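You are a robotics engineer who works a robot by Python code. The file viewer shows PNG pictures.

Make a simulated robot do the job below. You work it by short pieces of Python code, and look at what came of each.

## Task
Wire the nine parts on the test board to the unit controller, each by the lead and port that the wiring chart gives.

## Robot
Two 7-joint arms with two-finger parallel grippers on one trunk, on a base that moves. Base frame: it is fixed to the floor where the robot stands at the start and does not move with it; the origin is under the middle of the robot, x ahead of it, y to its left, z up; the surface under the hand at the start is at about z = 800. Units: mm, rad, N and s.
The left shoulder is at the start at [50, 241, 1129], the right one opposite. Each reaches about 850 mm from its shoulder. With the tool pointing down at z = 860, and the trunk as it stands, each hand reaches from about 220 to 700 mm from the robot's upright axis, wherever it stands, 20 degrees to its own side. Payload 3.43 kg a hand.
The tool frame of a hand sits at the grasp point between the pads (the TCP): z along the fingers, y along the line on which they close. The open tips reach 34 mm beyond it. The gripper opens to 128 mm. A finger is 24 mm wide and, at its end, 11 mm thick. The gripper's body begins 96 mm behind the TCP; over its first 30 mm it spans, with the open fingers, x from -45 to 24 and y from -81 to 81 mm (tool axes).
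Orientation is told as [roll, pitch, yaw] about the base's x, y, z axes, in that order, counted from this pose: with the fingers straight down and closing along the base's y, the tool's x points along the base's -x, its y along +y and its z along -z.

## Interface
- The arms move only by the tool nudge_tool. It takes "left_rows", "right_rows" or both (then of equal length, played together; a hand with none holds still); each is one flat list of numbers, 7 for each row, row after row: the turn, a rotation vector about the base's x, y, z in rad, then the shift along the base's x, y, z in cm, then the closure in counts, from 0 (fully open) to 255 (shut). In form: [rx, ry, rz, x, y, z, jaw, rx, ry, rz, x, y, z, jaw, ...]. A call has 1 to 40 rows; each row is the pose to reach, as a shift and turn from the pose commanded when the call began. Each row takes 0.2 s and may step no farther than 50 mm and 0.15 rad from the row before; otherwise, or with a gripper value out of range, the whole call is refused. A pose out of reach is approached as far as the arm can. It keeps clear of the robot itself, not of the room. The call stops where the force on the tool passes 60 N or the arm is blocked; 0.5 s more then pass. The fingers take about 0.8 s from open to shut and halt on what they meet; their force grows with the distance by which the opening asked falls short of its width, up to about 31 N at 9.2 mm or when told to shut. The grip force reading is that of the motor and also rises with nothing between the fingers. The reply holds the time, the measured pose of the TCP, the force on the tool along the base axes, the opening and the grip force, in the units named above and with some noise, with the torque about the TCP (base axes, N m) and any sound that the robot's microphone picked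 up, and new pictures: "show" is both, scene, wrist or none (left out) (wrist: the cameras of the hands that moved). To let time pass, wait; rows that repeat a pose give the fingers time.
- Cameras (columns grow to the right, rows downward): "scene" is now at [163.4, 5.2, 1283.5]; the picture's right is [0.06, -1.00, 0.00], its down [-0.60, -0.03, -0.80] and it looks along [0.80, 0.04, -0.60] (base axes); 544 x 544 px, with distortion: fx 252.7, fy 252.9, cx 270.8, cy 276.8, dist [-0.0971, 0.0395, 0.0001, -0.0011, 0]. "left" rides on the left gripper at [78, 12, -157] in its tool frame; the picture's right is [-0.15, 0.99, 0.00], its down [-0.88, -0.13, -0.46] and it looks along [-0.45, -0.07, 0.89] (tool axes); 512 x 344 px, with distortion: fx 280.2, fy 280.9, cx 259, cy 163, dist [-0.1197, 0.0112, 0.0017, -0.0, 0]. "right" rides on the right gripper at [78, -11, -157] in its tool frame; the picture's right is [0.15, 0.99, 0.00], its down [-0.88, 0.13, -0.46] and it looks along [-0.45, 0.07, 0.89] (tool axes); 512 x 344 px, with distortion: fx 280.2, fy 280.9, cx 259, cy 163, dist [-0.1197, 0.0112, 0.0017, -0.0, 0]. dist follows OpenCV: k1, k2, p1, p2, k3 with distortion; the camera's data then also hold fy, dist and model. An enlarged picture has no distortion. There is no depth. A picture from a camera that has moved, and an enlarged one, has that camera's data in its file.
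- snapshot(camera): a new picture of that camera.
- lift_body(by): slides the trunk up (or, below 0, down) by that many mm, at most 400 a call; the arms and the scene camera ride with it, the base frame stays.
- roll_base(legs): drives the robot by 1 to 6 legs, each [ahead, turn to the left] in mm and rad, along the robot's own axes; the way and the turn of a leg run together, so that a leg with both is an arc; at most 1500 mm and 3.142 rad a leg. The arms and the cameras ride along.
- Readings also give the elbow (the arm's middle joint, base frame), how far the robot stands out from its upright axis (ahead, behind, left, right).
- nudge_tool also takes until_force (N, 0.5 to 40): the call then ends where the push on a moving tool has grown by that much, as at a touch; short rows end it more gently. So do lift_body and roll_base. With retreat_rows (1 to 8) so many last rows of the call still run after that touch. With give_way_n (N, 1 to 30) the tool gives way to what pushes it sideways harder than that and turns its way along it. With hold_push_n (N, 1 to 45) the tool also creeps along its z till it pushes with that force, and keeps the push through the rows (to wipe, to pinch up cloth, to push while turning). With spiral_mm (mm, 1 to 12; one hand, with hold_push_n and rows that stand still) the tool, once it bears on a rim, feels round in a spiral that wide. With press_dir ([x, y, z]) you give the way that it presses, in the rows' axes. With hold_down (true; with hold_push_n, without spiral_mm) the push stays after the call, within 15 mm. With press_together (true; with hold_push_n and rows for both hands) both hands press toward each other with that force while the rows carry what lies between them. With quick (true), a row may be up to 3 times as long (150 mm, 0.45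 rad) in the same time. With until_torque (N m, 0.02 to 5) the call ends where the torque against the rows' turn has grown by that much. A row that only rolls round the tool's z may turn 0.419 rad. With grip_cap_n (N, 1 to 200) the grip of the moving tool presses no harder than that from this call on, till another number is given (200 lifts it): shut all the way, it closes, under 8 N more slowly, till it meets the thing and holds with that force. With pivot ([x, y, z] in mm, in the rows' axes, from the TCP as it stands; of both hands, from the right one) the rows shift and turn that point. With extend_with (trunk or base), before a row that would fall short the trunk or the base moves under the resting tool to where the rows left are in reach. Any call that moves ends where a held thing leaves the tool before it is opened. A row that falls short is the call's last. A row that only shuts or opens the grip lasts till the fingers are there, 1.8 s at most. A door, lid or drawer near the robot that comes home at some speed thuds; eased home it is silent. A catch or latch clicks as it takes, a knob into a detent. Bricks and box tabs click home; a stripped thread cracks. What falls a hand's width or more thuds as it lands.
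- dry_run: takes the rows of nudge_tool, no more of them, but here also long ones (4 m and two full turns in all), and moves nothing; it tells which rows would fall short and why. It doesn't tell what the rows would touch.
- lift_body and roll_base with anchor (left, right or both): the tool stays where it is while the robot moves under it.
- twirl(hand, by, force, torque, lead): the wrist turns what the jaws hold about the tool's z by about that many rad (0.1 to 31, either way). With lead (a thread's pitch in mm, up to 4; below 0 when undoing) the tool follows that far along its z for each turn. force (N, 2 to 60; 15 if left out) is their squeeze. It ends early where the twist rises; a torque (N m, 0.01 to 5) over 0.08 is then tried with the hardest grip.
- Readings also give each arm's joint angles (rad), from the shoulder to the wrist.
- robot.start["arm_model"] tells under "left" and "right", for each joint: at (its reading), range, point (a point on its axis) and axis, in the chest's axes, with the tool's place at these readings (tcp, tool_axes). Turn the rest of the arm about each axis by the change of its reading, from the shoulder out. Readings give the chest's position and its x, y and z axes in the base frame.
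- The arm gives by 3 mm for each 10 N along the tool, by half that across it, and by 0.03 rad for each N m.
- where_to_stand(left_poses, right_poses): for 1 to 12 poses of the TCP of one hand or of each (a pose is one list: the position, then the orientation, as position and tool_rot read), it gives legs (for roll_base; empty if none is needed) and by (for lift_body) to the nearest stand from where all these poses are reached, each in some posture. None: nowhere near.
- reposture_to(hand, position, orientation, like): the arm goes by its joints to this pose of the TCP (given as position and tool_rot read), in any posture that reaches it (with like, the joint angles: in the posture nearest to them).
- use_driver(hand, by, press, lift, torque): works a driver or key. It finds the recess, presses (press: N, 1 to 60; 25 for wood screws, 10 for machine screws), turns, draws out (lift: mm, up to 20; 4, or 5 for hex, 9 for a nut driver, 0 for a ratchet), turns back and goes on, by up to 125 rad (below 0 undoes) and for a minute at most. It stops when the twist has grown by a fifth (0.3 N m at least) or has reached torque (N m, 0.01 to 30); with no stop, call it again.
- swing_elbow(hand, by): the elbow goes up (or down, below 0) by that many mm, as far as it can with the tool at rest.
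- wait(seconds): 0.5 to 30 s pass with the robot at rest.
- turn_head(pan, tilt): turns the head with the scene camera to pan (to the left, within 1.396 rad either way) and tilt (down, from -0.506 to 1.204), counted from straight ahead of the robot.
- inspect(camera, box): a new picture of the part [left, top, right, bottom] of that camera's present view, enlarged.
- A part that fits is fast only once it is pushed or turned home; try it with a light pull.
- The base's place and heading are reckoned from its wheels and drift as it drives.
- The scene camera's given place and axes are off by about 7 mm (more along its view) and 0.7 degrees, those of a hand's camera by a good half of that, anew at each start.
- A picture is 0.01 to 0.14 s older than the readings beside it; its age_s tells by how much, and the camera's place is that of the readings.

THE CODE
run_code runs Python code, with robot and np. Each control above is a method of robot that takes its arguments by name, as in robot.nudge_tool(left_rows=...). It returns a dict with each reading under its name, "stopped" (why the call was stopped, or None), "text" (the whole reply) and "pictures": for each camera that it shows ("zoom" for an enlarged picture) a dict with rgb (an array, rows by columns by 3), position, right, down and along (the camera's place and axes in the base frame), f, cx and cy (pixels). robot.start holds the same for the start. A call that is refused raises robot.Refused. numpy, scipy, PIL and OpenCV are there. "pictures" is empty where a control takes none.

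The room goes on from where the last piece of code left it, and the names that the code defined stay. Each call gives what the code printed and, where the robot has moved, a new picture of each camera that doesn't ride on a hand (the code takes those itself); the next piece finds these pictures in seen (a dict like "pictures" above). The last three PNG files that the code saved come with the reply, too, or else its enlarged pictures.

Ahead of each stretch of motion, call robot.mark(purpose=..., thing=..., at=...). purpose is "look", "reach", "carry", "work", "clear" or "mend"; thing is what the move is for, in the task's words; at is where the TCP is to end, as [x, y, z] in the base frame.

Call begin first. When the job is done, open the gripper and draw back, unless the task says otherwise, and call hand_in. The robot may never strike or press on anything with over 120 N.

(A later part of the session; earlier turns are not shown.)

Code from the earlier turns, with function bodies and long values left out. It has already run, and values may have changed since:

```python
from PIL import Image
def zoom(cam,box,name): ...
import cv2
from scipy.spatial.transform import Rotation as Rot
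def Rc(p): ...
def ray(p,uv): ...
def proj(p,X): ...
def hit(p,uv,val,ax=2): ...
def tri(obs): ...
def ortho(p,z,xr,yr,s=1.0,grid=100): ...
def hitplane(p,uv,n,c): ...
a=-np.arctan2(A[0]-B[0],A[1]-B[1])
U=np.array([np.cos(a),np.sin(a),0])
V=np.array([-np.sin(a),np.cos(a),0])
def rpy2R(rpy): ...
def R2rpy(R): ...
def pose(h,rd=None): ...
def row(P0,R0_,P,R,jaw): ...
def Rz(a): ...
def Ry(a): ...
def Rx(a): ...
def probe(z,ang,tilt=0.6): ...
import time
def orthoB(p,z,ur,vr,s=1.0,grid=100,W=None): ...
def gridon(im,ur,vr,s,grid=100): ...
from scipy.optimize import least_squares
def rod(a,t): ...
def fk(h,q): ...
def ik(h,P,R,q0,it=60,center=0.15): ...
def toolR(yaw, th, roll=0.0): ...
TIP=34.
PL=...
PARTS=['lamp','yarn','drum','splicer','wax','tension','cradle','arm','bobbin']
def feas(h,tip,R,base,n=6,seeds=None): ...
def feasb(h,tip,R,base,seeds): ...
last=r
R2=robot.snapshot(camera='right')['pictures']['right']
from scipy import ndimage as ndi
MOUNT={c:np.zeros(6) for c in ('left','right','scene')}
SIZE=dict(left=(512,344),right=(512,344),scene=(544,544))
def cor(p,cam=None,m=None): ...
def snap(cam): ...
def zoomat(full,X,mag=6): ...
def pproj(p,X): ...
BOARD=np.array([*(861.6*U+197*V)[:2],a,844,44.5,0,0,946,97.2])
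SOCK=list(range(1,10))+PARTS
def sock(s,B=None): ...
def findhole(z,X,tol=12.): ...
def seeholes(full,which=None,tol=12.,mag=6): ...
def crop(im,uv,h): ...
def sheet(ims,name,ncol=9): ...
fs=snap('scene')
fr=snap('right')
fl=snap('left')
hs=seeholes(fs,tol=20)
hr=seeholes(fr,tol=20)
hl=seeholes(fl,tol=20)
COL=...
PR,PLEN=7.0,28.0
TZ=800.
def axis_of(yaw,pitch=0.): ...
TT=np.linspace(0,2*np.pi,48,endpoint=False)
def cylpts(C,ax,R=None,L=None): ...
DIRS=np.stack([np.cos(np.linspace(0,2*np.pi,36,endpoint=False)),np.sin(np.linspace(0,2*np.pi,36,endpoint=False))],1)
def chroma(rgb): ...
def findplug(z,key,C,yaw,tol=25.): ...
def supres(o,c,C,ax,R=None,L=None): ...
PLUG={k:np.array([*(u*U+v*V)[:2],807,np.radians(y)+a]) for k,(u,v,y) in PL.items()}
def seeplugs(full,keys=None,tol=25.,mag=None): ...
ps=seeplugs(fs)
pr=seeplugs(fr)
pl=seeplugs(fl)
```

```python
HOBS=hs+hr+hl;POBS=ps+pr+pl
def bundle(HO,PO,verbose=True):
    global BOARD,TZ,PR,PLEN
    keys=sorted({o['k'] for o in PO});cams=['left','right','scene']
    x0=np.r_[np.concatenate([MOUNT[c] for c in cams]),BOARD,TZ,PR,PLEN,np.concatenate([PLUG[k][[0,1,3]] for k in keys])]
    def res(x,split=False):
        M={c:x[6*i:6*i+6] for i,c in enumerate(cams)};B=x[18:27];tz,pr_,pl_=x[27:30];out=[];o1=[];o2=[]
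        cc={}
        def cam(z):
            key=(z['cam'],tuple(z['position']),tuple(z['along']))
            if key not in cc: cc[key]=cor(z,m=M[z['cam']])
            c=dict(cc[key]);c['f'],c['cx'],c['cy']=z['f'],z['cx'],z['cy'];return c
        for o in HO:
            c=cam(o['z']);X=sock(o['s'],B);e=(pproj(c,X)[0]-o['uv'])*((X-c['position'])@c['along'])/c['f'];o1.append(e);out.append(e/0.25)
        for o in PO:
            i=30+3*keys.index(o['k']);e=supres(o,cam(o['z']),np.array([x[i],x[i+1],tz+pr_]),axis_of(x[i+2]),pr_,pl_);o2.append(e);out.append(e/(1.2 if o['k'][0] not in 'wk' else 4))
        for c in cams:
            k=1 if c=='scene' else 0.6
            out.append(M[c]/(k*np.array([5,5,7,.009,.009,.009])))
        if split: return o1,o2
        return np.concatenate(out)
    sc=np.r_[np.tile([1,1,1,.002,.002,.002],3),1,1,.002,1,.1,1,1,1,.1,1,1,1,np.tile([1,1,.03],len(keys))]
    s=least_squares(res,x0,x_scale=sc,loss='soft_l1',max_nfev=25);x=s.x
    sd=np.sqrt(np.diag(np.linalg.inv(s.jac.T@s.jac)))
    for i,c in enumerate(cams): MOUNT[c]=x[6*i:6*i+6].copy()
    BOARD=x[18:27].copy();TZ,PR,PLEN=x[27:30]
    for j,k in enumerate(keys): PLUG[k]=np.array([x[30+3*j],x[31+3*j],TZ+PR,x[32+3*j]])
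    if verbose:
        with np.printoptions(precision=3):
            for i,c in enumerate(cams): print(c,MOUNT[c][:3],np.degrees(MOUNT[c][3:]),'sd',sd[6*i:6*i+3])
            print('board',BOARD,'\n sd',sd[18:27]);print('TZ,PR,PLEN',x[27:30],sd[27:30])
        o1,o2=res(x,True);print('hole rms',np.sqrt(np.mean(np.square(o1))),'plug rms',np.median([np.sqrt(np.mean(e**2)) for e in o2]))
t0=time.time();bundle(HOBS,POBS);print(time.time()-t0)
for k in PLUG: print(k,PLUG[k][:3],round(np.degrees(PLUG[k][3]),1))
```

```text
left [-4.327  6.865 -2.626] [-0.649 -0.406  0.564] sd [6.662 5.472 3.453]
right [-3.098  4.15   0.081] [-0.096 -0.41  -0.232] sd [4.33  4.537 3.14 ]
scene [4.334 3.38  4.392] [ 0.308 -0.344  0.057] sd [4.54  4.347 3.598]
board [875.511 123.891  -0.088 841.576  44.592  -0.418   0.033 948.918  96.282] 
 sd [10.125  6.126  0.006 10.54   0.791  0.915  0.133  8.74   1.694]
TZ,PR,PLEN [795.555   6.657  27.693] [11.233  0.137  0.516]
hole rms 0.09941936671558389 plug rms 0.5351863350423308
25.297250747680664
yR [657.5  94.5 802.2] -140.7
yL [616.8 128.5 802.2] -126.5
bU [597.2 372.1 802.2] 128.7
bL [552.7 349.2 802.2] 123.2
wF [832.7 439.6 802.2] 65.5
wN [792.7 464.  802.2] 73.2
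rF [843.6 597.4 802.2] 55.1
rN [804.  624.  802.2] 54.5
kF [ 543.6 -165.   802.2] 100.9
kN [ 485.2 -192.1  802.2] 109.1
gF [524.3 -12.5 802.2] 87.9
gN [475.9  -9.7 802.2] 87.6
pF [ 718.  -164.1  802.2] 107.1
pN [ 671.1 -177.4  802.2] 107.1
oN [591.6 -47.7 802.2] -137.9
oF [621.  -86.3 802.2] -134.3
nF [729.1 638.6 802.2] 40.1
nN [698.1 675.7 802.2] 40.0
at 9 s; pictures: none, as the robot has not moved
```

```python
from scipy.spatial.transform import Slerp
from scipy.interpolate import CubicSpline, PchipInterpolator
TH=np.radians(25)
JAW=dict(left=0,right=0)
def cnt(w): return float(np.clip(255*(1-w/128),0,255))
def mkrows(h,wps,jaw=None,vmax=44.,wmax=0.135,ease=True,start=None,jawfrac=(0,0.6)):
    # wps: list of (P,R) for the TCP; smooth path through them
    P0,R0_=start or pose(h);Ps=[P0]+[np.array(w[0],float) for w in wps];Rs=[R0_]+[w[1] for w in wps]
    seg=[max(np.linalg.norm(Ps[i+1]-Ps[i])/vmax,Rot.from_matrix(Rs[i+1]@Rs[i].T).magnitude()/wmax,1e-3) for i in range(len(wps))]
    t=np.r_[0,np.cumsum(seg)];sl=Slerp(t,Rot.from_matrix(np.array(Rs)))
    cs=PchipInterpolator(t,np.array(Ps)) if len(wps)>1 else (lambda s:np.array([np.interp(s,t,np.array(Ps)[:,i]) for i in range(3)]).T)
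    tt=np.linspace(0,t[-1],600);PP=cs(tt);RR=sl(tt)
    ds=np.maximum(np.linalg.norm(np.diff(PP,axis=0),axis=1)/vmax,(RR[1:]*RR[:-1].inv()).magnitude()/wmax)+1e-9
    S=np.r_[0,np.cumsum(ds)];T=S[-1]
    n=max(1,int(np.ceil(T+(1.2 if ease and T>0.6 else 0))))
    w=np.ones(n)
    if ease and n>=3: w[0]=0.5;w[-1]=0.3
    fr=np.cumsum(w)/w.sum();ts=np.interp(fr*T,S,tt);ts[-1]=t[-1]
    j0=JAW[h];j1=j0 if jaw is None else jaw;rows=[]
    for f,s in zip(fr,ts):
        g=np.clip((f-jawfrac[0])/(jawfrac[1]-jawfrac[0]),0,1)
        rows.append(row(P0,R0_,np.ravel(cs(s)),sl(s).as_matrix(),j0+(j1-j0)*g))
    return rows
def flat(rows): return [float(x) for r_ in rows for x in r_]
def brief(h,r):
    with np.printoptions(precision=1):
        print('t',r['time_s'],'stopped',r['stopped'],h,r[h+'_position'],r[h+'_tool_rot'],'F',r[h+'_force'],'w',r[h+'_grip_width'],'gf',r[h+'_gripper_force'],'q',np.round(r[h+'_joint angles'],2).tolist(),'elb',r[h+'_elbow'],'zc',r['chest position'][2])
    std=('time_s','left_','right_','trunk travel','robot x','stands out','chest ','head pan')
    for l in r['text'].split('\n'):
        if not l.startswith(std): print('  >>',l)
def play(h,rows,**kw):
    global last
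    r=robot.nudge_tool(**{h+'_rows':flat(rows)},**kw);last=r;JAW[h]=rows[-1][6];brief(h,r);return r
def dry(h,rows): return robot.dry_run(**{h+'_rows':flat(rows)})['text']
def go(h,wps,jaw=None,mk={},**kw):
    rows=mkrows(h,wps,jaw,**mk);t=dry(h,rows)
    if 'short' in t and 'would fall short' in t: print('NOT RUN:',t);return None
    return play(h,rows,**kw)
def tcp(G,R): return np.array(G,float)-TIP*R[:,2]
UP=np.array([0,0,1.])
def bdir(): return np.array([np.cos(BOARD[2]),np.sin(BOARD[2]),0]),np.array([-np.sin(BOARD[2]),np.cos(BOARD[2]),0])
def fingerpics(cam,w):
    full=snap(cam);P,R=pose(cam);return [zoomat(full,P+R@np.array([0,s*w/2,30]),5) for s in (-1,1)]
FP128=fingerpics('right',128)
k='yR';Rg=toolR(PLUG[k][3],TH);G=PLUG[k][:3]
P0,Rn=pose('right');Rmid=toolR((0.41+PLUG[k][3])/2,TH/2)
Ph=tcp(G+110*UP,Rg)
wps=[((P0+Ph)/2+[0,0,10],Rmid),(Ph,Rg)]
rows=mkrows('right',wps,cnt(30));print(len(rows),dry('right',rows))
Ri=toolR(BOARD[2],TH);ub,vb=bdir()
rows2=[row(P0,Rn,*w,0) for w in wps+[(tcp(G,Rg),Rg),(tcp(G+60*UP+40*ub+60*vb,toolR(-1.2,TH)),toolR(-1.2,TH)),(tcp(sock(3)-60*ub,Ri),Ri),(tcp(sock(3)-14*ub,Ri),Ri)]]
print(dry('right',rows2))
sheet([z['rgb'] for z in FP128],'f.png')
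```

```text
23 every row is in reach
every row is in reach
at 9 s; pictures: scene, f.png
```

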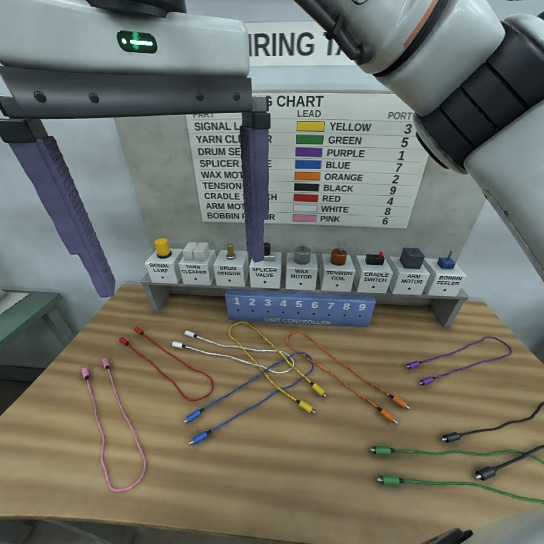

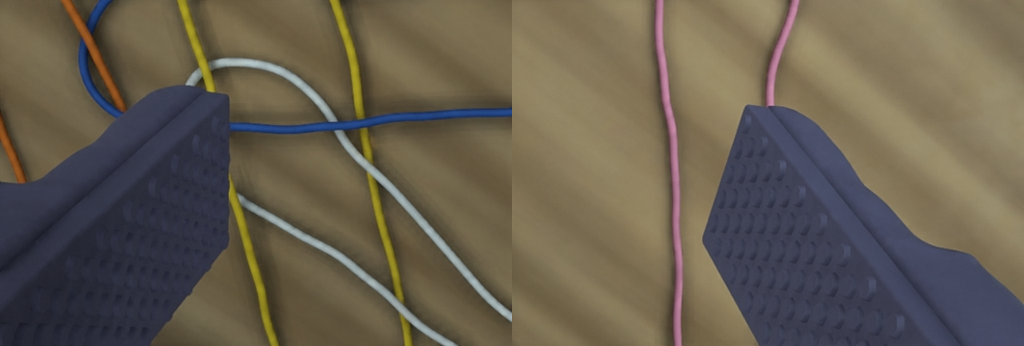

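```python
def totool(z,uv,h,val=34.,ax=2,ps=None):
    P,R=ps or pose(h);o,d=ray(cor(z),uv);o=R.T@(o-P);d=R.T@d;return o+d*(val-o[ax])/d[ax]
ps128=pose('right')
for z,uvs in zip(FP128,[[(229,95),(228,244)],[(236,105),(191,239)]]):
    print([totool(z,uv,'right') for uv in uvs])
robot.mark(purpose='reach',thing='yellow lead, first plug',at=[float(x) for x in tcp(G,Rg)])
r=play('right',rows)
fr=snap('right');Image.fromarray(fr['rgb']).resize((1024,688),Image.BICUBIC).save('r.png')
p1=seeplugs(fr);print([o['k'] for o in p1]);sheet([o['crop'] for o in p1],'p.png',10)
```

```text
[array([ 10.5, -70.5,  34. ]), array([-13.1, -70.7,  34. ])]
[array([ 9.5, 59.7, 34. ]), array([-13.7,  59.3,  34. ])]
t 14.4 stopped None right [669.1, 104.4, 941.6] [0.006, -0.436, -2.456] F [0.6, -1.0, -0.1] w 30.2 gf 0.1 q [1.89, 0.65, -2.19, 1.53, -1.09, 1.57, 0.43] elb [616.5, -76.8, 1267.2] zc 1198.4
  >> right joints allow a turn about the tool's z of: [2.618, -3.491]
['gF', 'pF', 'pN']
at 14 s; pictures: scene, r.png, p.png
```

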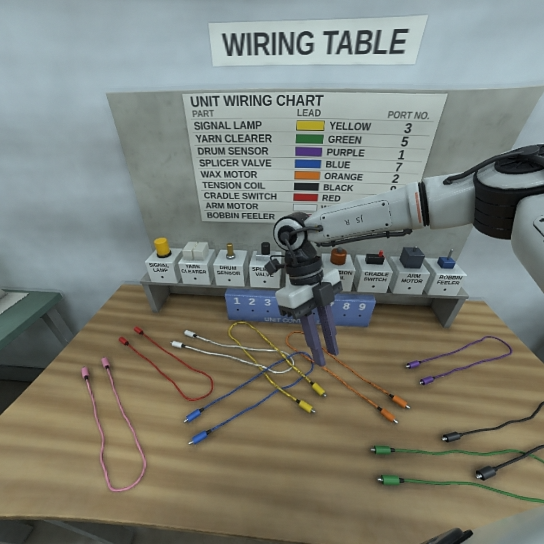

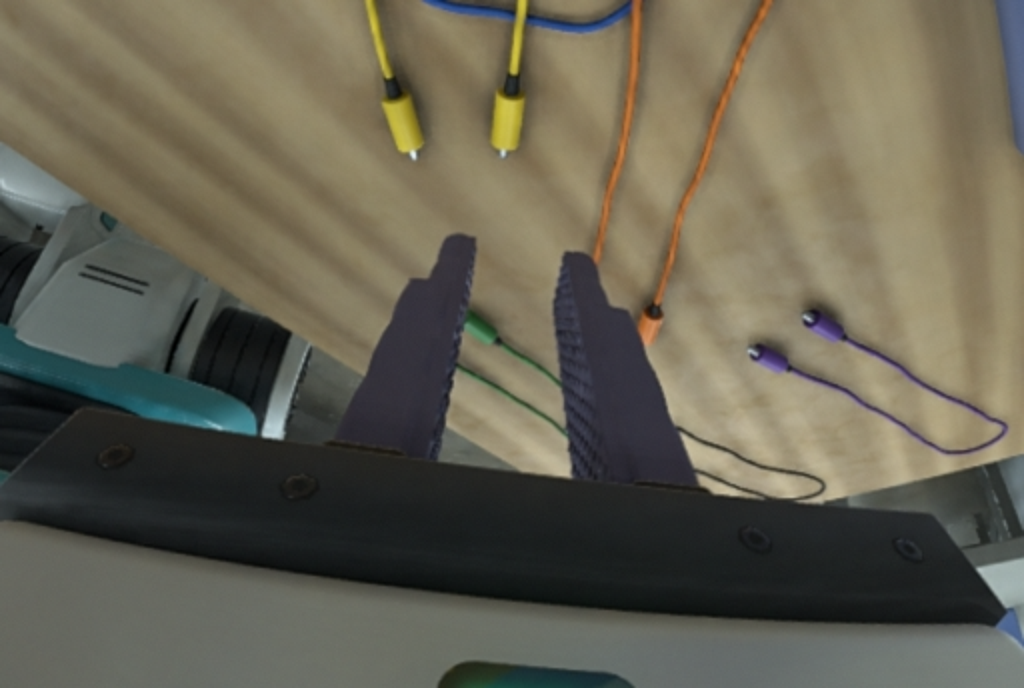

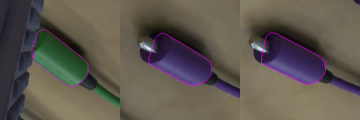

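```python
z=zoomat(fr,PLUG['yR'][:3],3.5);Image.fromarray(z['rgb']).save('z1.png')
print(pproj(cor(z),PLUG['yR'][:3]),np.median(z['rgb'].reshape(-1,3),0),z['rgb'][172,256])
FP30=fingerpics('right',30);ps30=pose('right')
sheet([cv2.resize(z['rgb'],None,fx=1.5,fy=1.5,interpolation=cv2.INTER_CUBIC) for z in FP30],'f.png')
```

```text
[[254.5 181.9]] [117. 104.  79.] [109  98  77]
at 14 s; pictures: z1.png, f.png
```

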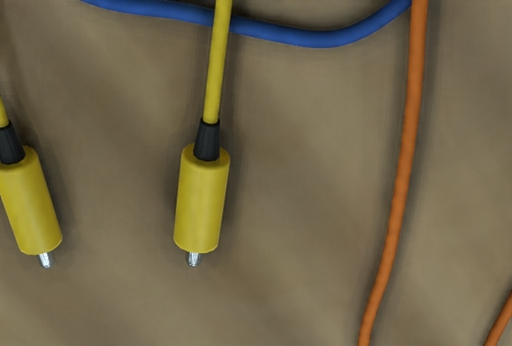

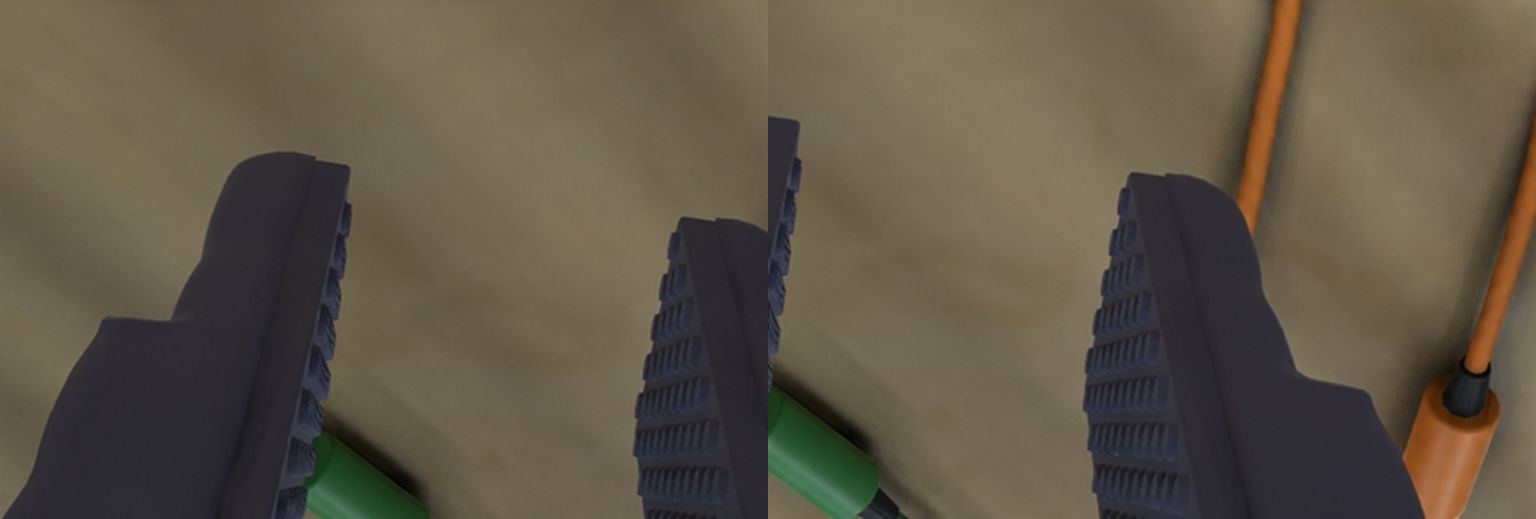

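```python
def findplug(z,key,C,yaw,tol=25.,pitch=0.):
    c=cor(z);uv=pproj(c,C)[0];sc=z['f']/((C-c['position'])@c['along'])
    im=cv2.GaussianBlur(z['rgb'].astype(np.float32),(0,0),max(0.8,sc*0.12));ch=chroma(im)
    fg=chroma(COL[key[0]]);bg=chroma((125,108,77));best=None
    area=cv2.contourArea(cv2.convexHull(pproj(c,cylpts(C,axis_of(yaw,pitch))).astype(np.float32)))
    for it in range(2):
        d=fg-bg;s=((ch-bg)@d)/(d@d);off=np.linalg.norm(ch-bg-s[...,None]*d,axis=-1)/np.linalg.norm(d)
        m=(s>(0.5 if it or key[0] in 'wk' else 0.33))&(off<0.55)&(off<np.maximum(s,0.3)*(0.6 if key[0] in 'yo' else 2))
        if key[0] in 'wk': m&=(s<1.7)
        if key[0]=='w': m&=im.mean(2)>70
        if key[0]=='k': m&=im.mean(2)<130
        m=ndi.binary_fill_holes(cv2.morphologyEx(m.astype(np.uint8),cv2.MORPH_CLOSE,np.ones((3,3)))) if it else m
        k=int(sc*(9.5 if key[0]=='k' else 7))//2*2+1;ker=cv2.getStructuringElement(cv2.MORPH_ELLIPSE,(k,k))
        mo=cv2.morphologyEx(m.astype(np.uint8),cv2.MORPH_OPEN,ker)
        lab,n=ndi.label(mo);best=None
        for i in range(1,n+1):
            yy,xx=np.nonzero(lab==i)
            if not 0.5*area<len(xx)<1.7*area: continue
            dd=np.hypot(xx.mean()-uv[0],yy.mean()-uv[1])/sc
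            if dd<tol and (best is None or dd<best[0]): best=(dd,i)
        if best is None: return None
        core=lab==best[1];fg=np.median(ch[core],0)
        k2=int(sc*8)*2+1;ringm=(cv2.dilate(core.astype(np.uint8),np.ones((k2,k2)))>0)&~m
        bg=np.median(ch[ringm],0)
    k3=int(sc*1.3)*2+1
    mm=(cv2.dilate(core.astype(np.uint8),cv2.getStructuringElement(cv2.MORPH_ELLIPSE,(k3,k3)))>0)&m if key[0] not in 'wk' else core
    yy,xx=np.nonzero(mm)
    if xx.min()==0 or yy.min()==0 or xx.max()==m.shape[1]-1 or yy.max()==m.shape[0]-1: return None
    hull=cv2.convexHull(np.stack([xx,yy],1).astype(np.float32)).reshape(-1,2)
    sup=(hull@DIRS.T).max(0)+0.4
    h=int(sc*26);vis=z['rgb'].copy();cv2.polylines(vis,[hull.round().astype(np.int32)],True,(255,0,255),1)
    return dict(k=key,z={k:v for k,v in z.items() if k!='rgb'},sup=sup,sc=sc,hull=hull,crop=cv2.resize(crop(vis,hull.mean(0),h),(120,120),interpolation=cv2.INTER_AREA))
p1=seeplugs(fr,['yR','yL','pF','pN']);print([o['k'] for o in p1]);sheet([o['crop'] for o in p1],'p.png',10)
# fingertip corner observations: (zoom, uv, tool pose, sx, sy, opening)
FOBS=[(FP128[0],(229,95),ps128,1,-1,128.),(FP128[0],(228,244),ps128,-1,-1,128.),(FP128[1],(236,105),ps128,1,1,128.),(FP128[1],(191,239),ps128,-1,1,128.),
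      (FP30[0],(233,110.3),ps30,1,-1,30.2),(FP30[0],(453.7,145),ps30,1,1,30.2),(FP30[1],(240.4,115),ps30,1,1,30.2)]
FING=np.array([11.7,0.8,34.])
def bundle(HO,PO,verbose=True,FO=None):
    global BOARD,TZ,PR,PLEN,FING
    FO=FOBS if FO is None else FO
    keys=sorted({o['k'] for o in PO});cams=['left','right','scene']
    x0=np.r_[np.concatenate([MOUNT[c] for c in cams]),BOARD,TZ,PR,PLEN,FING,np.concatenate([PLUG[k][[0,1,3]] for k in keys])]
    RC={}
    def res(x,split=False):
        M={c:x[6*i:6*i+6] for i,c in enumerate(cams)};B=x[18:27];tz,pr_,pl_=x[27:30];fg=x[30:33];out=[];o1=[];o2=[];o3=[]
        cc={}
        def cam(z):
            key=(z['cam'],tuple(z['position']),tuple(z['along']))
            if key not in cc: cc[key]=cor(z,m=M[z['cam']])
            c=dict(cc[key]);c['f'],c['cx'],c['cy']=z['f'],z['cx'],z['cy'];return c
        for o in HO:
            c=cam(o['z']);X=sock(o['s'],B);e=(pproj(c,X)[0]-o['uv'])*((X-c['position'])@c['along'])/c['f'];o1.append(e);out.append(e/0.25)
        for j,o in enumerate(PO):
            i=33+3*keys.index(o['k']);ck=(j,tuple(M[o['z']['cam']]),x[i],x[i+1],x[i+2],tz,pr_,pl_)
            if ck not in RC: RC[ck]=supres(o,cam(o['z']),np.array([x[i],x[i+1],tz+pr_]),axis_of(x[i+2]),pr_,pl_)
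            e=RC[ck];o2.append(e);out.append(e/(1.2 if o['k'][0] not in 'wk' else 4))
        for z,uv,(P,R),sx,sy,w in FO:
            c=cam(z);X=P+R@np.array([sx*fg[0],sy*(w/2+fg[1]),fg[2]]);e=(pproj(c,X)[0]-uv)*((X-c['position'])@c['along'])/c['f'];o3.append(e);out.append(e/0.3)
        out.append((fg-[11.7,0.8,33.7])/[1,1,0.7])
        for c in cams:
            k=1 if c=='scene' else 0.6
            out.append(M[c]/(k*np.array([5,5,7,.009,.009,.009])))
        if split: return o1,o2,o3
        return np.concatenate(out)
    sc=np.r_[np.tile([1,1,1,.002,.002,.002],3),1,1,.002,1,.1,1,1,1,.1,1,1,1,1,1,1,np.tile([1,1,.03],len(keys))]
    s=least_squares(res,x0,x_scale=sc,max_nfev=6);s=least_squares(res,s.x,x_scale=sc,loss='soft_l1',max_nfev=12);x=s.x
    sd=np.sqrt(np.diag(np.linalg.inv(s.jac.T@s.jac)))
    for i,c in enumerate(cams): MOUNT[c]=x[6*i:6*i+6].copy()
    BOARD=x[18:27].copy();TZ,PR,PLEN=x[27:30];FING=x[30:33].copy()
    for j,k in enumerate(keys): PLUG[k]=np.array([x[33+3*j],x[34+3*j],TZ+PR,x[35+3*j]])
    if verbose:
        with np.printoptions(precision=3):
            for i,c in enumerate(cams): print(c,MOUNT[c][:3],np.degrees(MOUNT[c][3:]),'sd',sd[6*i:6*i+3])
            print('board',BOARD,'\n sd',sd[18:27]);print('TZ,PR,PLEN,fing',x[27:33],sd[27:33])
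        o1,o2,o3=res(x,True);print('hole rms',np.sqrt(np.mean(np.square(o1))),'plug rms',np.median([np.sqrt(np.mean(e**2)) for e in o2]),'finger',np.abs(o3).max())
POBS+=p1
t0=time.time();bundle(HOBS,POBS);print(time.time()-t0)
print(PLUG['yR'],np.degrees(PLUG['yR'][3]))
```

```text
['yR', 'yL', 'pF', 'pN']
left [-1.349 10.781 -3.213] [ 0.444 -0.228  0.425] sd [1.512 3.641 2.433]
right [0.66  3.544 0.493] [ 0.49   0.1   -0.507] sd [0.432 1.179 1.666]
scene [3.254 4.599 1.844] [-0.3   -0.767 -0.207] sd [0.927 2.099 1.13 ]
board [866.582 130.152  -0.078 837.696  44.486   2.429  -0.054 943.244  96.38 ] 
 sd [1.017 1.074 0.003 2.41  0.106 1.087 0.15  2.253 0.228]
TZ,PR,PLEN,fing [795.083   6.63   27.416  10.629   1.502  35.827] [2.01  0.069 0.18  0.239 0.369 2.647]
hole rms 0.29972391308429625 plug rms 0.6932816141196976 finger 2.2195982553634646
8.166435956954956
[648.2  99.1 801.7  -2.4] -139.76025150241458
at 14 s; pictures: p.png
```

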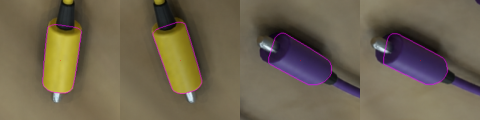

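```python
def showres():
    for z,uv,ps,sx,sy,w in FOBS:
        print(sx,sy,w,np.round(totool(z,uv,'right',34,2,ps),2))
    for o in HOBS:
        c=cor(o['z']);X=sock(o['s']);e=(pproj(c,X)[0]-o['uv'])*((X-c['position'])@c['along'])/c['f'];print(o['z']['cam'][0],o['s'],np.round(e,2).tolist(),end='; ')
    print()
    for o in POBS:
        e=supres(o,cor(o['z']),PLUG[o['k']][:3],axis_of(PLUG[o['k']][3]));print(o['z']['cam'][0],o['k'],np.round(2*e@DIRS/len(e),1).tolist(),end='; ')
showres()
for z,ps in ((FP128[0],ps128),(FP30[0],ps30)):
    with np.printoptions(precision=4): print(ps[1].T@(z['position']-ps[0]),ps[1].T@Rc(z))
```

```text
1 -1 128.0 [ 13.5 -65.1  34. ]
-1 -1 128.0 [ -9.7 -65.   34. ]
1 1 128.0 [13.4 64.3 34. ]
-1 1 128.0 [-9.5 64.  34. ]
1 -1 30.2 [ 11.2 -15.1  34. ]
1 1 30.2 [11.  16.8 34. ]
1 1 30.2 [11.  16.6 34. ]
s 1 [-0.11, -0.03]; s 2 [-0.02, 0.05]; s 3 [-0.09, 0.02]; s 4 [0.07, 0.07]; s 5 [-0.03, -0.01]; s 6 [0.03, -0.06]; s 7 [0.01, -0.01]; s 8 [0.06, -0.02]; s 9 [0.02, -0.02]; s lamp [-0.47, 0.05]; s yarn [-0.19, 0.11]; s drum [-0.04, 0.25]; s splicer [-0.02, 0.18]; s wax [0.12, 0.29]; s tension [0.13, 0.21]; s cradle [-0.03, 0.11]; s arm [-0.07, 0.15]; s bobbin [-0.05, 0.26]; r 1 [-0.13, -0.06]; r 2 [-0.01, 0.06]; r 3 [-0.04, 0.03]; r 7 [0.02, -0.03]; r 8 [0.03, 0.02]; r 9 [0.06, -0.05]; r splicer [-0.32, 0.29]; r tension [-0.11, 0.39]; r cradle [0.11, 0.45]; l drum [1.46, 0.21]; l splicer [1.3, 0.24]; 
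s yR [0.0, 0.2]; s yL [-0.2, 0.2]; s bU [-0.1, -0.4]; s bL [0.0, -0.2]; s wF [0.3, -0.1]; s wN [0.1, -0.3]; s rF [-0.2, 0.2]; s rN [1.2, -0.5]; s kF [-0.1, 0.3]; s kN [-0.2, 0.3]; s gF [0.0, 0.0]; s gN [0.0, 0.0]; s pF [0.3, -0.9]; s pN [0.3, -0.5]; s oN [0.1, 0.0]; s oF [0.1, 0.0]; s nF [-0.5, 0.2]; s nN [0.0, 0.1]; r yR [0.1, -0.7]; r yL [0.3, -0.4]; r bU [-0.1, 0.1]; r bL [-0.1, -0.1]; r wF [0.3, -0.1]; r wN [0.2, -0.4]; r rF [0.7, -0.6]; r rN [-0.7, -0.2]; r pF [0.0, 0.1]; r pN [0.3, 0.3]; r nF [0.4, 0.1]; r nN [-0.0, -0.0]; l yR [0.4, 0.1]; l bU [0.1, -0.6]; l bL [0.3, -0.3]; l rF [-0.6, 0.7]; l rN [31.0, -25.2]; l nF [-1.0, 0.2]; r yR [0.7, -0.5]; r yL [0.7, -0.3]; r pF [-1.1, -0.0]; r pN [-0.6, 0.3]; [  78.2247  -12.2441 -153.6568] [[ 0.1476 -0.8805 -0.4504]
 [ 0.989   0.131   0.0681]
 [-0.001  -0.4556  0.8902]]
[  75.9817  -10.2231 -154.3899] [[ 0.1458 -0.881  -0.4502]
 [ 0.9893  0.1304  0.0651]
 [ 0.0013 -0.4549  0.8906]]
at 14 s; pictures: none, as the robot has not moved
```

```python
r_=robot.snapshot(camera='right');print(r_.keys(),r_['text'])
with np.printoptions(precision=4):
  for i in range(4):
    p=snap('right');print(p['position'],p['along'],p['right'])
  print(fr['position'],FP30[0]['position'])
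  for i in range(2):
    r=robot.wait(seconds=0.5);last=r;P,R=pose('right');p=snap('right');print(P,r['right_tool_rot'],R.T@(p['position']-P),r['robot x, y, heading'],r['chest position'])
    p=snap('left');P,R=pose('left');print('left',R.T@(p['position']-P))
```

```text
dict_keys(['stopped', 'text', 'taken', 'pictures']) taken
[ 765.8  197.9 1049.4] [-0.5622 -0.5509 -0.6168] [ 0.7301 -0.6809 -0.0574]
[ 765.8  197.9 1049.4] [-0.5622 -0.5509 -0.6168] [ 0.7301 -0.6809 -0.0574]
[ 765.8  197.9 1049.4] [-0.5622 -0.5509 -0.6168] [ 0.7301 -0.6809 -0.0574]
[ 765.8  197.9 1049.4] [-0.5622 -0.5509 -0.6168] [ 0.7301 -0.6809 -0.0574]
[ 765.8  197.9 1049.4] [ 765.8  197.9 1049.4]
[669.1 104.5 941.6] [0.006, -0.436, -2.454] [  75.9641  -10.3773 -154.3827] [178.5, 178.4, 0.412] [176.0, 181.2, 1198.4]
left [  78.0149   12.7268 -158.0874]
[669.1 104.6 941.7] [0.003, -0.436, -2.455] [  77.5512  -10.8455 -154.649 ] [178.5, 178.4, 0.412] [176.0, 181.1, 1198.4]
left [  77.9896   12.8828 -158.0872]
at 15 s; pictures: scene
```

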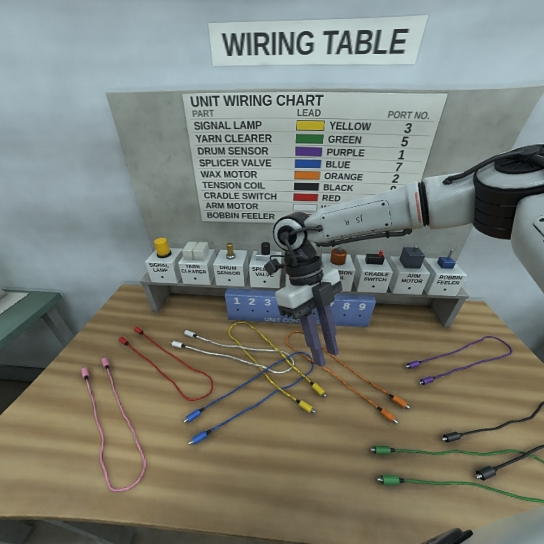

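```python
with np.printoptions(precision=4):
    f2=snap('right');print(f2['position'],f2['along'],f2['right'])
    g1=cv2.cvtColor(fr['rgb'],cv2.COLOR_RGB2GRAY).astype(np.float32)[:110];g2=cv2.cvtColor(f2['rgb'],cv2.COLOR_RGB2GRAY).astype(np.float32)[:110]
    print(cv2.phaseCorrelate(g1,g2))
    print(proj(fr,PLUG['yR'][:3]),proj(f2,PLUG['yR'][:3]))
    q=np.array(last['right_joint angles']);p_,R_,_,_=fk('right',q);C=np.array(last['chest axes']).T
    print(np.array(last['chest position'])+C@p_,R2rpy(C@R_),last['right_position'],last['right_tool_rot'])
    print(Rot.from_matrix(Rc(f2)@Rc(fr).T).as_rotvec())
    print(last['text'])
```

```text
[ 766.8  199.3 1049.1] [-0.5616 -0.5523 -0.6161] [ 0.731  -0.68   -0.0568]
((0.07680043791157232, 0.22864068020486172), 0.931724346925815)
[254.6171  60.9938] [254.4963  62.3664]
[668.7605 103.6972 942.9574] [ 0.005  -0.4356 -2.4554] [669.1, 104.6, 941.7] [0.003, -0.436, -2.455]
[-0.0011  0.0002  0.0013]
time_s: 15.4
left_position: [390.5, 683.9, 1315.8]
left_tool_rot: [0.001, 0.0, 0.415]
left_force: [-0.4, 1.1, 0.4]
left_mean force: [0.04, 0.19, -0.17]
left_torque: [-0.01, 0.01, 0.0]
left_grip_width: 127.9
left_gripper_force: 0.1
left_joint angles: [-0.265, 2.433, 0.641, 1.276, 2.351, -1.95, 0.267]
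left_elbow: [121.9, 629.5, 1428.0]
right_position: [669.1, 104.6, 941.7]
right_tool_rot: [0.003, -0.436, -2.455]
right_force: [0.5, 0.5, -0.9]
right_mean force: [-0.31, -0.38, 0.17]
right_torque: [-0.01, -0.02, 0.05]
right_grip_width: 30.2
right_gripper_force: 0.0
right_joint angles: [1.888, 0.646, -2.189, 1.529, -1.091, 1.569, 0.431]
right_elbow: [616.5, -76.8, 1267.2]
trunk travel left (down, up): [-370.0, 31.0]
robot x, y, heading: [178.5, 178.4, 0.412]
stands out: [578.0, 280.0, 505.0, 489.0]
chest position: [176.0, 181.1, 1198.4]
chest axes: [[0.9165, 0.4, 0.0], [-0.4, 0.9165, 0.0], [0.0, 0.0, 1.0]]
head pan, tilt: [-0.421, 0.62]
at 15 s; pictures: none, as the robot has not moved
```

```python
def orth(M):
    u,s,vt=np.linalg.svd(M);return u@vt
MN=dict(right=(np.array([78.,-11.,-157.]),orth(np.array([[0.1467,-0.8808,-0.4503],[0.9892,0.1307,0.0666],[0.,-0.4552,0.8904]]))),
        left=(np.array([78.,12.,-157.]),orth(np.array([[-0.1467,-0.8808,-0.4503],[0.9892,-0.1307,-0.0666],[0.,-0.4552,0.8904]]))))
def setpose(z,ps):
    P,R=ps;t,M=MN[z['cam']];z['position']=P+R@t;z['right'],z['down'],z['along']=(R@M).T;z['ps']=ps;return z
def snap(cam):
    p=dict(robot.snapshot(camera=cam)['pictures'][cam]);p['cam']=cam
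    return setpose(p,pose(cam)) if cam!='scene' else p
_zoomat=zoomat
def zoomat(full,X,mag=6):
    z=_zoomat(full,X,mag)
    if z is not None:
        for k in ('position','right','down','along','ps'):
            if k in full: z[k]=full[k]
    return z
psL=(np.array([389.6,685.6,1315.7]),rpy2R([0.001,0,0.415]));ps30=(np.array([669.1,104.5,941.65]),rpy2R([0.005,-0.436,-2.455]))
for o in hr+pr: setpose(o['z'],ps128)
for o in hl+pl: setpose(o['z'],psL)
for o in p1: setpose(o['z'],ps30)
FOBS=[(setpose(z,ps128 if w>100 else ps30),uv,ps128 if w>100 else ps30,sx,sy,w) for z,uv,ps_,sx,sy,w in FOBS]
POBS=[o for o in POBS if not(o['z']['cam']=='left' and o['k']=='rN')]
bundle(HOBS,POBS);showres();print(PLUG['yR'],np.degrees(PLUG['yR'][3]))
```

```text
left [-3.444  4.905 -3.18 ] [-0.564 -0.459  0.703] sd [1.457 2.593 1.705]
right [0.466 2.263 2.945] [ 0.096 -0.035 -0.259] sd [0.343 0.47  0.803]
scene [-0.172  4.803  2.074] [ 0.12  -0.512  0.012] sd [0.772 1.389 0.714]
board [865.673 131.365  -0.086 845.336  44.101  -0.307   0.021 951.778  95.189] 
 sd [0.886 0.853 0.003 1.402 0.092 0.76  0.126 1.121 0.151]
TZ,PR,PLEN,fing [799.546   6.604  27.251  11.638   0.806  33.728] [0.96  0.066 0.174 0.184 0.193 0.679]
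hole rms 0.07967630767913356 plug rms 0.5607092258385022 finger 0.42816024811978054
1 -1 128.0 [ 12.  -64.7  34. ]
-1 -1 128.0 [-11.4 -64.8  34. ]
1 1 128.0 [11.2 65.3 34. ]
-1 1 128.0 [-12.  65.  34.]
1 -1 30.2 [ 11.8 -15.9  34. ]
1 1 30.2 [11.4 16.  34. ]
1 1 30.2 [11.4 15.8 34. ]
s 1 [0.04, -0.06]; s 2 [0.06, 0.02]; s 3 [-0.06, 0.01]; s 4 [0.06, 0.07]; s 5 [-0.07, -0.01]; s 6 [-0.03, -0.04]; s 7 [-0.06, 0.02]; s 8 [-0.01, 0.03]; s 9 [-0.05, 0.03]; s lamp [0.0, -0.15]; s yarn [0.07, -0.09]; s drum [0.05, 0.03]; s splicer [-0.05, -0.03]; s wax [0.02, 0.08]; s tension [0.01, 0.01]; s cradle [-0.11, -0.09]; s arm [-0.05, -0.04]; s bobbin [0.12, 0.09]; r 1 [-0.08, -0.11]; r 2 [0.07, 0.05]; r 3 [0.06, 0.05]; r 7 [0.01, 0.01]; r 8 [-0.06, 0.04]; r 9 [-0.13, -0.06]; r splicer [0.07, -0.01]; r tension [0.01, 0.11]; r cradle [-0.09, 0.08]; l drum [0.13, -0.35]; l splicer [-0.05, -0.1]; 
s yR [-0.1, 0.4]; s yL [0.1, 0.2]; s bU [-0.1, -0.2]; s bL [-0.1, -0.0]; s wF [0.4, 0.1]; s wN [0.1, -0.2]; s rF [0.6, 0.3]; s rN [0.2, 0.0]; s kF [-0.0, 0.0]; s kN [-0.0, 0.0]; s gF [0.0, 0.0]; s gN [0.0, 0.0]; s pF [0.0, -0.3]; s pN [0.1, -0.2]; s oN [0.0, 0.0]; s oF [0.0, 0.0]; s nF [-0.1, 0.3]; s nN [-0.1, 0.2]; r yR [0.3, -0.4]; r yL [0.0, -0.2]; r bU [-0.0, 0.0]; r bL [0.0, -0.1]; r wF [0.3, 0.2]; r wN [0.1, -0.1]; r rF [-0.1, -0.7]; r rN [0.0, -0.1]; r pF [0.2, 0.3]; r pN [0.3, 0.5]; r nF [-0.0, -0.1]; r nN [-0.2, 0.0]; l yR [-0.2, 0.2]; l bU [0.0, -0.3]; l bL [-0.0, 0.0]; l rF [0.3, 0.2]; l nF [-0.2, 0.3]; r yR [0.6, -0.7]; r yL [0.2, -0.5]; r pF [-0.7, 0.4]; r pN [-0.5, 0.6]; [650.  101.6 806.2  -2.5] -140.38152599610157
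at 15 s; pictures: none, as the robot has not moved
```

```python
def fitplug(k,obs,freez=False):
    x0=np.r_[PLUG[k][[0,1,3]],TZ+PR,0.]
    cs=[cor(o['z']) for o in obs]
    def f(x): return np.concatenate([supres(o,c,np.array([x[0],x[1],x[3]]),axis_of(x[2],x[4]))*np.sqrt(o['sc']/5) for o,c in zip(obs,cs)]+[[(x[3]-TZ-PR)*(0.3 if freez else 100),x[4]*(3 if freez else 1000)]])
    s=least_squares(f,x0,x_scale=[1,1,.03,1,.03],loss='soft_l1',f_scale=0.3);x=s.x
    return np.array([x[0],x[1],x[3],x[2]]),x[4],np.sqrt(np.mean(s.fun**2))
def overlay(z,C,ax,name=None):
    im=z['rgb'].copy();c=cor(z)
    cv2.polylines(im,[cv2.convexHull((pproj(c,cylpts(C,ax))*16).round().astype(np.int32))],True,(255,0,255),1,cv2.LINE_AA,4)
    t=pproj(c,np.array([C+ax*(PLEN/2+9),C-ax*(PLEN/2+10)]))
    for q in t: cv2.circle(im,tuple(int(round(v)) for v in q),2,(255,0,0),-1)
    if name: Image.fromarray(im).save(name)
    return im
BACK=1.0;GZ=5.8
def grasp_pose(k,th=TH,dz=0.):
    C=PLUG[k][:3];yaw=PLUG[k][3];R=toolR(yaw,th);G=C-BACK*axis_of(yaw);G[2]=TZ+GZ+dz
    return tcp(G,R),R
PLUG['yR'],_,e=fitplug('yR',[p1[0]]);print(PLUG['yR'],np.degrees(PLUG['yR'][3]),e)
r=go('right',[grasp_pose('yR',dz=16)],mk=dict(vmax=32))
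fr=snap('right');Image.fromarray(fr['rgb']).resize((1024,688),Image.BICUBIC).save('r.png')
p2=seeplugs(fr,['yR','yL'],mag=4);print([(o['k'],fitplug(o['k'],[o])) for o in p2],fitplug('yR',[p1[0],p2[0]],True))
_=overlay(zoomat(fr,PLUG['yR'][:3],4),PLUG['yR'][:3],axis_of(PLUG['yR'][3]),'z1.png')
```

```text
[649.1 101.6 806.2  -2.4] -140.1995933131968 0.5887431725695019
t 16.8 stopped None right [660.2, 109.9, 854.5] [-0.002, -0.435, -2.442] F [-0.8, 0.4, -0.7] w 30.2 gf 0.1 q [1.67, 0.61, -2.16, 1.47, -1.21, 1.44, 0.44] elb [627.2, -65.5, 1213.7] zc 1199.6
  >> right joints allow a turn about the tool's z of: [2.618, -3.491]
[('yR', (array([647. ,  99.7, 806.2,  -2.4]), np.float64(-3.117415246411545e-05), np.float64(1.0120221495189805)))] (array([652.2, 104.5, 813.9,  -2.4]), np.float64(-0.25433664936264405), np.float64(0.6069685548928283))
at 17 s; pictures: scene, r.png, z1.png
```

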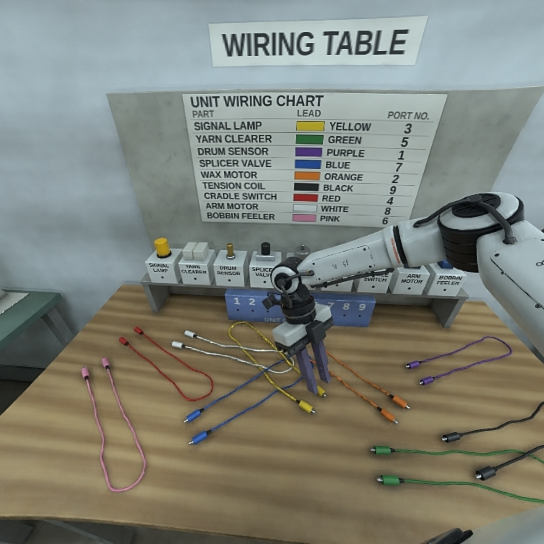

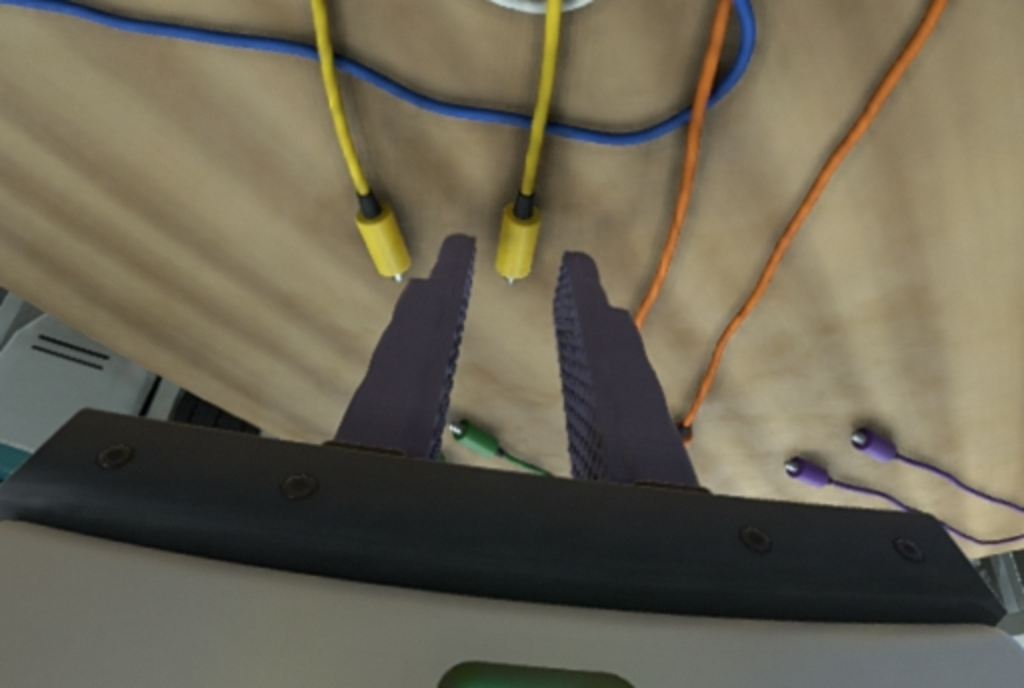

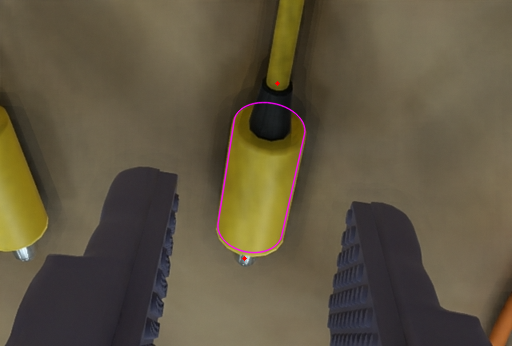

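```python
def dirmask(o,c,C,ax):
    e=pproj(c,np.array([C+ax*10,C-ax*10]));d=e[0]-e[1];d/=np.linalg.norm(d)
    view=C-c['position'];view/=np.linalg.norm(view);k=view@ax
    w=np.ones(len(DIRS))
    if k>0.15: w[DIRS@(-d)>np.cos(np.radians(55))]=0.05
    if k<-0.15: w[DIRS@d>np.cos(np.radians(40))]=0.05
    return w
def supres(o,c,C,ax,R=None,L=None):
    if 'w' not in o: o['w']=dirmask(o,c,C,ax)
    return o['w']*((pproj(c,cylpts(C,ax,R,L))@DIRS.T).max(0)-o['sup'])/o['sc']
p2b=seeplugs(fr,['pF','pN','gF'],mag=5);print([o['k'] for o in p2b])
POBS+=p2+[o for o in p2b if o['k']!='gF']
bundle(HOBS,POBS)
print(PLUG['yR'],fitplug('yR',[p1[0]]),fitplug('yR',[p2[0]]),fitplug('yR',[p1[0],p2[0]],True))
_=overlay(zoomat(fr,PLUG['yR'][:3],6),PLUG['yR'][:3],axis_of(PLUG['yR'][3]),'z1.png')
sheet([o['crop'] for o in p2+p2b],'p.png')
```

```text
['pF', 'pN', 'gF']
left [-4.171  2.391 -0.997] [-0.689 -0.523  0.499] sd [1.413 2.337 1.62 ]
right [0.232 1.916 3.413] [ 0.004  0.033 -0.393] sd [0.311 0.414 0.752]
scene [-0.047  4.134  3.259] [ 0.136 -0.643 -0.037] sd [0.726 1.407 0.663]
board [865.409 133.089  -0.084 847.15   43.94   -0.656   0.008 953.432  94.788] 
 sd [0.892 0.739 0.002 1.31  0.086 0.762 0.129 1.001 0.123]
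TZ,PR,PLEN,fing [801.598   6.587  27.78   11.604   0.709  33.746] [0.781 0.064 0.184 0.15  0.185 0.678]
hole rms 0.07772867371183505 plug rms 0.3035295586208511 finger 0.2658031944345695
[650.7 102.8 808.2  -2.4] (array([650.5, 102.8, 808.2,  -2.4]), np.float64(-1.846045216890934e-06), np.float64(0.18673723923723662)) (array([649.9, 102.4, 808.2,  -2.4]), np.float64(-8.395082971050818e-06), np.float64(0.34069158788562465)) (array([651.3, 103.7, 811.2,  -2.4]), np.float64(-0.13025183764756343), np.float64(0.23681707980432043))
at 17 s; pictures: z1.png, p.png
```

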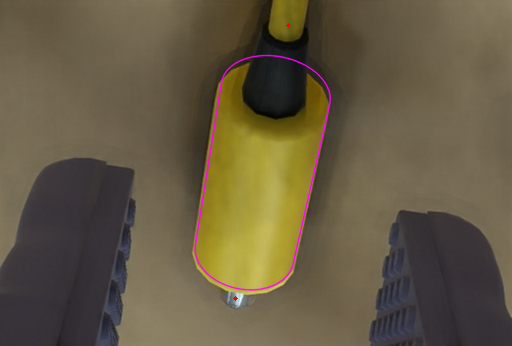

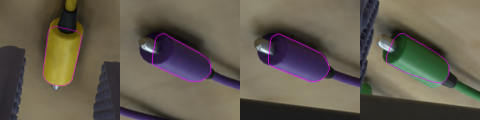

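```python
PLUG['yR']=fitplug('yR',[p1[0],p2[0]])[0]
Pg,Rg=grasp_pose('yR');P0,Rn=pose('right');rows=[]
dzs=[11,7,5,4,3,2,1,0,-1,-2,-3,-4,-5]
for dz in dzs: rows.append(row(P0,Rn,Pg+dz*UP,Rg,JAW['right']))
r=play('right',rows,until_force=2.5)
P,R=pose('right');print('lowest corner z',(P+R@[12,0,34])[2],'expected grasp tcp',Pg)
```

```text
t 19.5 stopped stopped in row 11 (right hand): the force on the tool changed by as much as was asked; the commanded pose now lies on the row's line, as far along as the tool got right [662.5, 113.3, 836.3] [-0.002, -0.433, -2.442] F [0.8, -0.6, 0.1] w 30.3 gf 0.1 q [1.63, 0.59, -2.16, 1.44, -1.22, 1.41, 0.43] elb [624.8, -56.5, 1203.4] zc 1199.6
  >> right joints allow a turn about the tool's z of: [2.618, -3.491]
  >> stopped in row 11 (right hand): the force on the tool changed by as much as was asked; the commanded pose now lies on the row's line, as far along as the tool got
lowest corner z 800.4027362290583 expected grasp tcp [661.9 112.5 838.2]
at 19 s; pictures: scene
```

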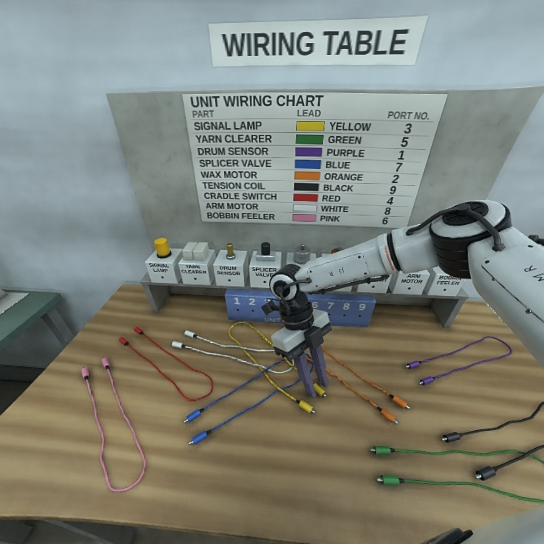

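```python
import inspect as _i
TZPRIOR=(800.3,0.15)
def bundle(HO,PO,verbose=True,FO=None,fixmount=()):
    global BOARD,TZ,PR,PLEN,FING
    FO=FOBS if FO is None else FO
    keys=sorted({o['k'] for o in PO});cams=['left','right','scene']
    x0=np.r_[np.concatenate([MOUNT[c] for c in cams]),BOARD,TZ,PR,PLEN,FING,np.concatenate([PLUG[k][[0,1,3]] for k in keys])]
    RC={}
    def res(x,split=False):
        M={c:x[6*i:6*i+6] for i,c in enumerate(cams)};B=x[18:27];tz,pr_,pl_=x[27:30];fg=x[30:33];out=[];o1=[];o2=[];o3=[]
        cc={}
        def cam(z):
            key=(z['cam'],tuple(z['position']),tuple(z['along']))
            if key not in cc: cc[key]=cor(z,m=M[z['cam']])
            c=dict(cc[key]);c['f'],c['cx'],c['cy']=z['f'],z['cx'],z['cy'];return c
        for o in HO:
            c=cam(o['z']);X=sock(o['s'],B);e=(pproj(c,X)[0]-o['uv'])*((X-c['position'])@c['along'])/c['f'];o1.append(e);out.append(e/0.25)
        for j,o in enumerate(PO):
            i=33+3*keys.index(o['k']);ck=(j,tuple(M[o['z']['cam']]),x[i],x[i+1],x[i+2],tz,pr_,pl_)
            if ck not in RC: RC[ck]=supres(o,cam(o['z']),np.array([x[i],x[i+1],tz+pr_]),axis_of(x[i+2]),pr_,pl_)
            e=RC[ck];o2.append(e);out.append(e/(1.5 if o['k'][0] not in 'wk' else 4))
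        for z,uv,(P,R),sx,sy,w in FO:
            c=cam(z);X=P+R@np.array([sx*fg[0],sy*(w/2+fg[1]),fg[2]]);e=(pproj(c,X)[0]-uv)*((X-c['position'])@c['along'])/c['f'];o3.append(e);out.append(e/0.3)
        out.append((fg-[11.7,0.8,33.7])/[1,1,0.5]);out.append([(tz-TZPRIOR[0])/TZPRIOR[1],B[5]/0.2,B[6]/0.2])
        for c in cams:
            k=1 if c=='scene' else 0.6
            out.append(M[c]/(k*np.array([5,5,7,.009,.009,.009])))
        if split: return o1,o2,o3
        return np.concatenate(out)
    sc=np.r_[np.tile([1,1,1,.002,.002,.002],3),1,1,.002,1,.1,1,1,1,.1,1,1,1,1,1,1,np.tile([1,1,.03],len(keys))]
    s=least_squares(res,x0,x_scale=sc,max_nfev=5);s=least_squares(res,s.x,x_scale=sc,loss='soft_l1',f_scale=1.5,max_nfev=8);x=s.x
    sd=np.sqrt(np.diag(np.linalg.inv(s.jac.T@s.jac)))
    for i,c in enumerate(cams): MOUNT[c]=x[6*i:6*i+6].copy()
    BOARD=x[18:27].copy();TZ,PR,PLEN=x[27:30];FING=x[30:33].copy()
    for j,k in enumerate(keys): PLUG[k]=np.array([x[33+3*j],x[34+3*j],TZ+PR,x[35+3*j]])
    if verbose:
        with np.printoptions(precision=3):
            for i,c in enumerate(cams): print(c,MOUNT[c][:3],np.degrees(MOUNT[c][3:]),'sd',sd[6*i:6*i+3])
            print('board',BOARD,'\n sd',sd[18:27]);print('TZ,PR,PLEN,fing',x[27:33],sd[27:33])
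        o1,o2,o3=res(x,True);print('hole rms',np.sqrt(np.mean(np.square(o1))),'plug rms',np.median([np.sqrt(np.mean(e**2)) for e in o2]),'finger',np.abs(o3).max())
fr=snap('right');p3=seeplugs(fr,['yR'],mag=5);print(len(p3))
POBS=[o for o in POBS if not(o['k'][0]=='p' and o['z']['cam']=='right' and o not in pr)] if False else [o for o in POBS if not any(o is x for x in p1[2:]+p2b)]
POBS+=p3
bundle(HOBS,POBS)
PLUG['yR']=fitplug('yR',[p2[0]]+p3)[0];print(PLUG['yR'],grasp_pose('yR')[0],pose('right')[0])
_=overlay(zoomat(fr,PLUG['yR'][:3],6),PLUG['yR'][:3],axis_of(PLUG['yR'][3]),'z1.png')
```

```text
0
left [-3.503  1.359 -0.405] [-0.556 -0.535  0.37 ] sd [1.59  2.196 1.619]
right [-0.159  2.653  3.498] [ 0.228  0.142 -0.48 ] sd [0.313 0.394 0.769]
scene [0.806 3.563 3.099] [-0.052 -0.737 -0.136] sd [0.727 1.42  0.769]
board [864.666 133.161  -0.081 845.502  43.989  -0.012   0.017 951.638  94.94 ] 
 sd [0.647 0.651 0.002 0.809 0.076 0.193 0.092 0.601 0.145]
TZ,PR,PLEN,fing [800.319   6.634  27.793  11.603   0.721  33.836] [0.15  0.078 0.225 0.138 0.194 0.485]
hole rms 0.05046428047172591 plug rms 0.29852178901015847 finger 0.1919812696566615
[649.  101.7 807.   -2.4] [660.7 111.7 836.9] [662.5 113.3 836.3]
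at 19 s; pictures: z1.png
```

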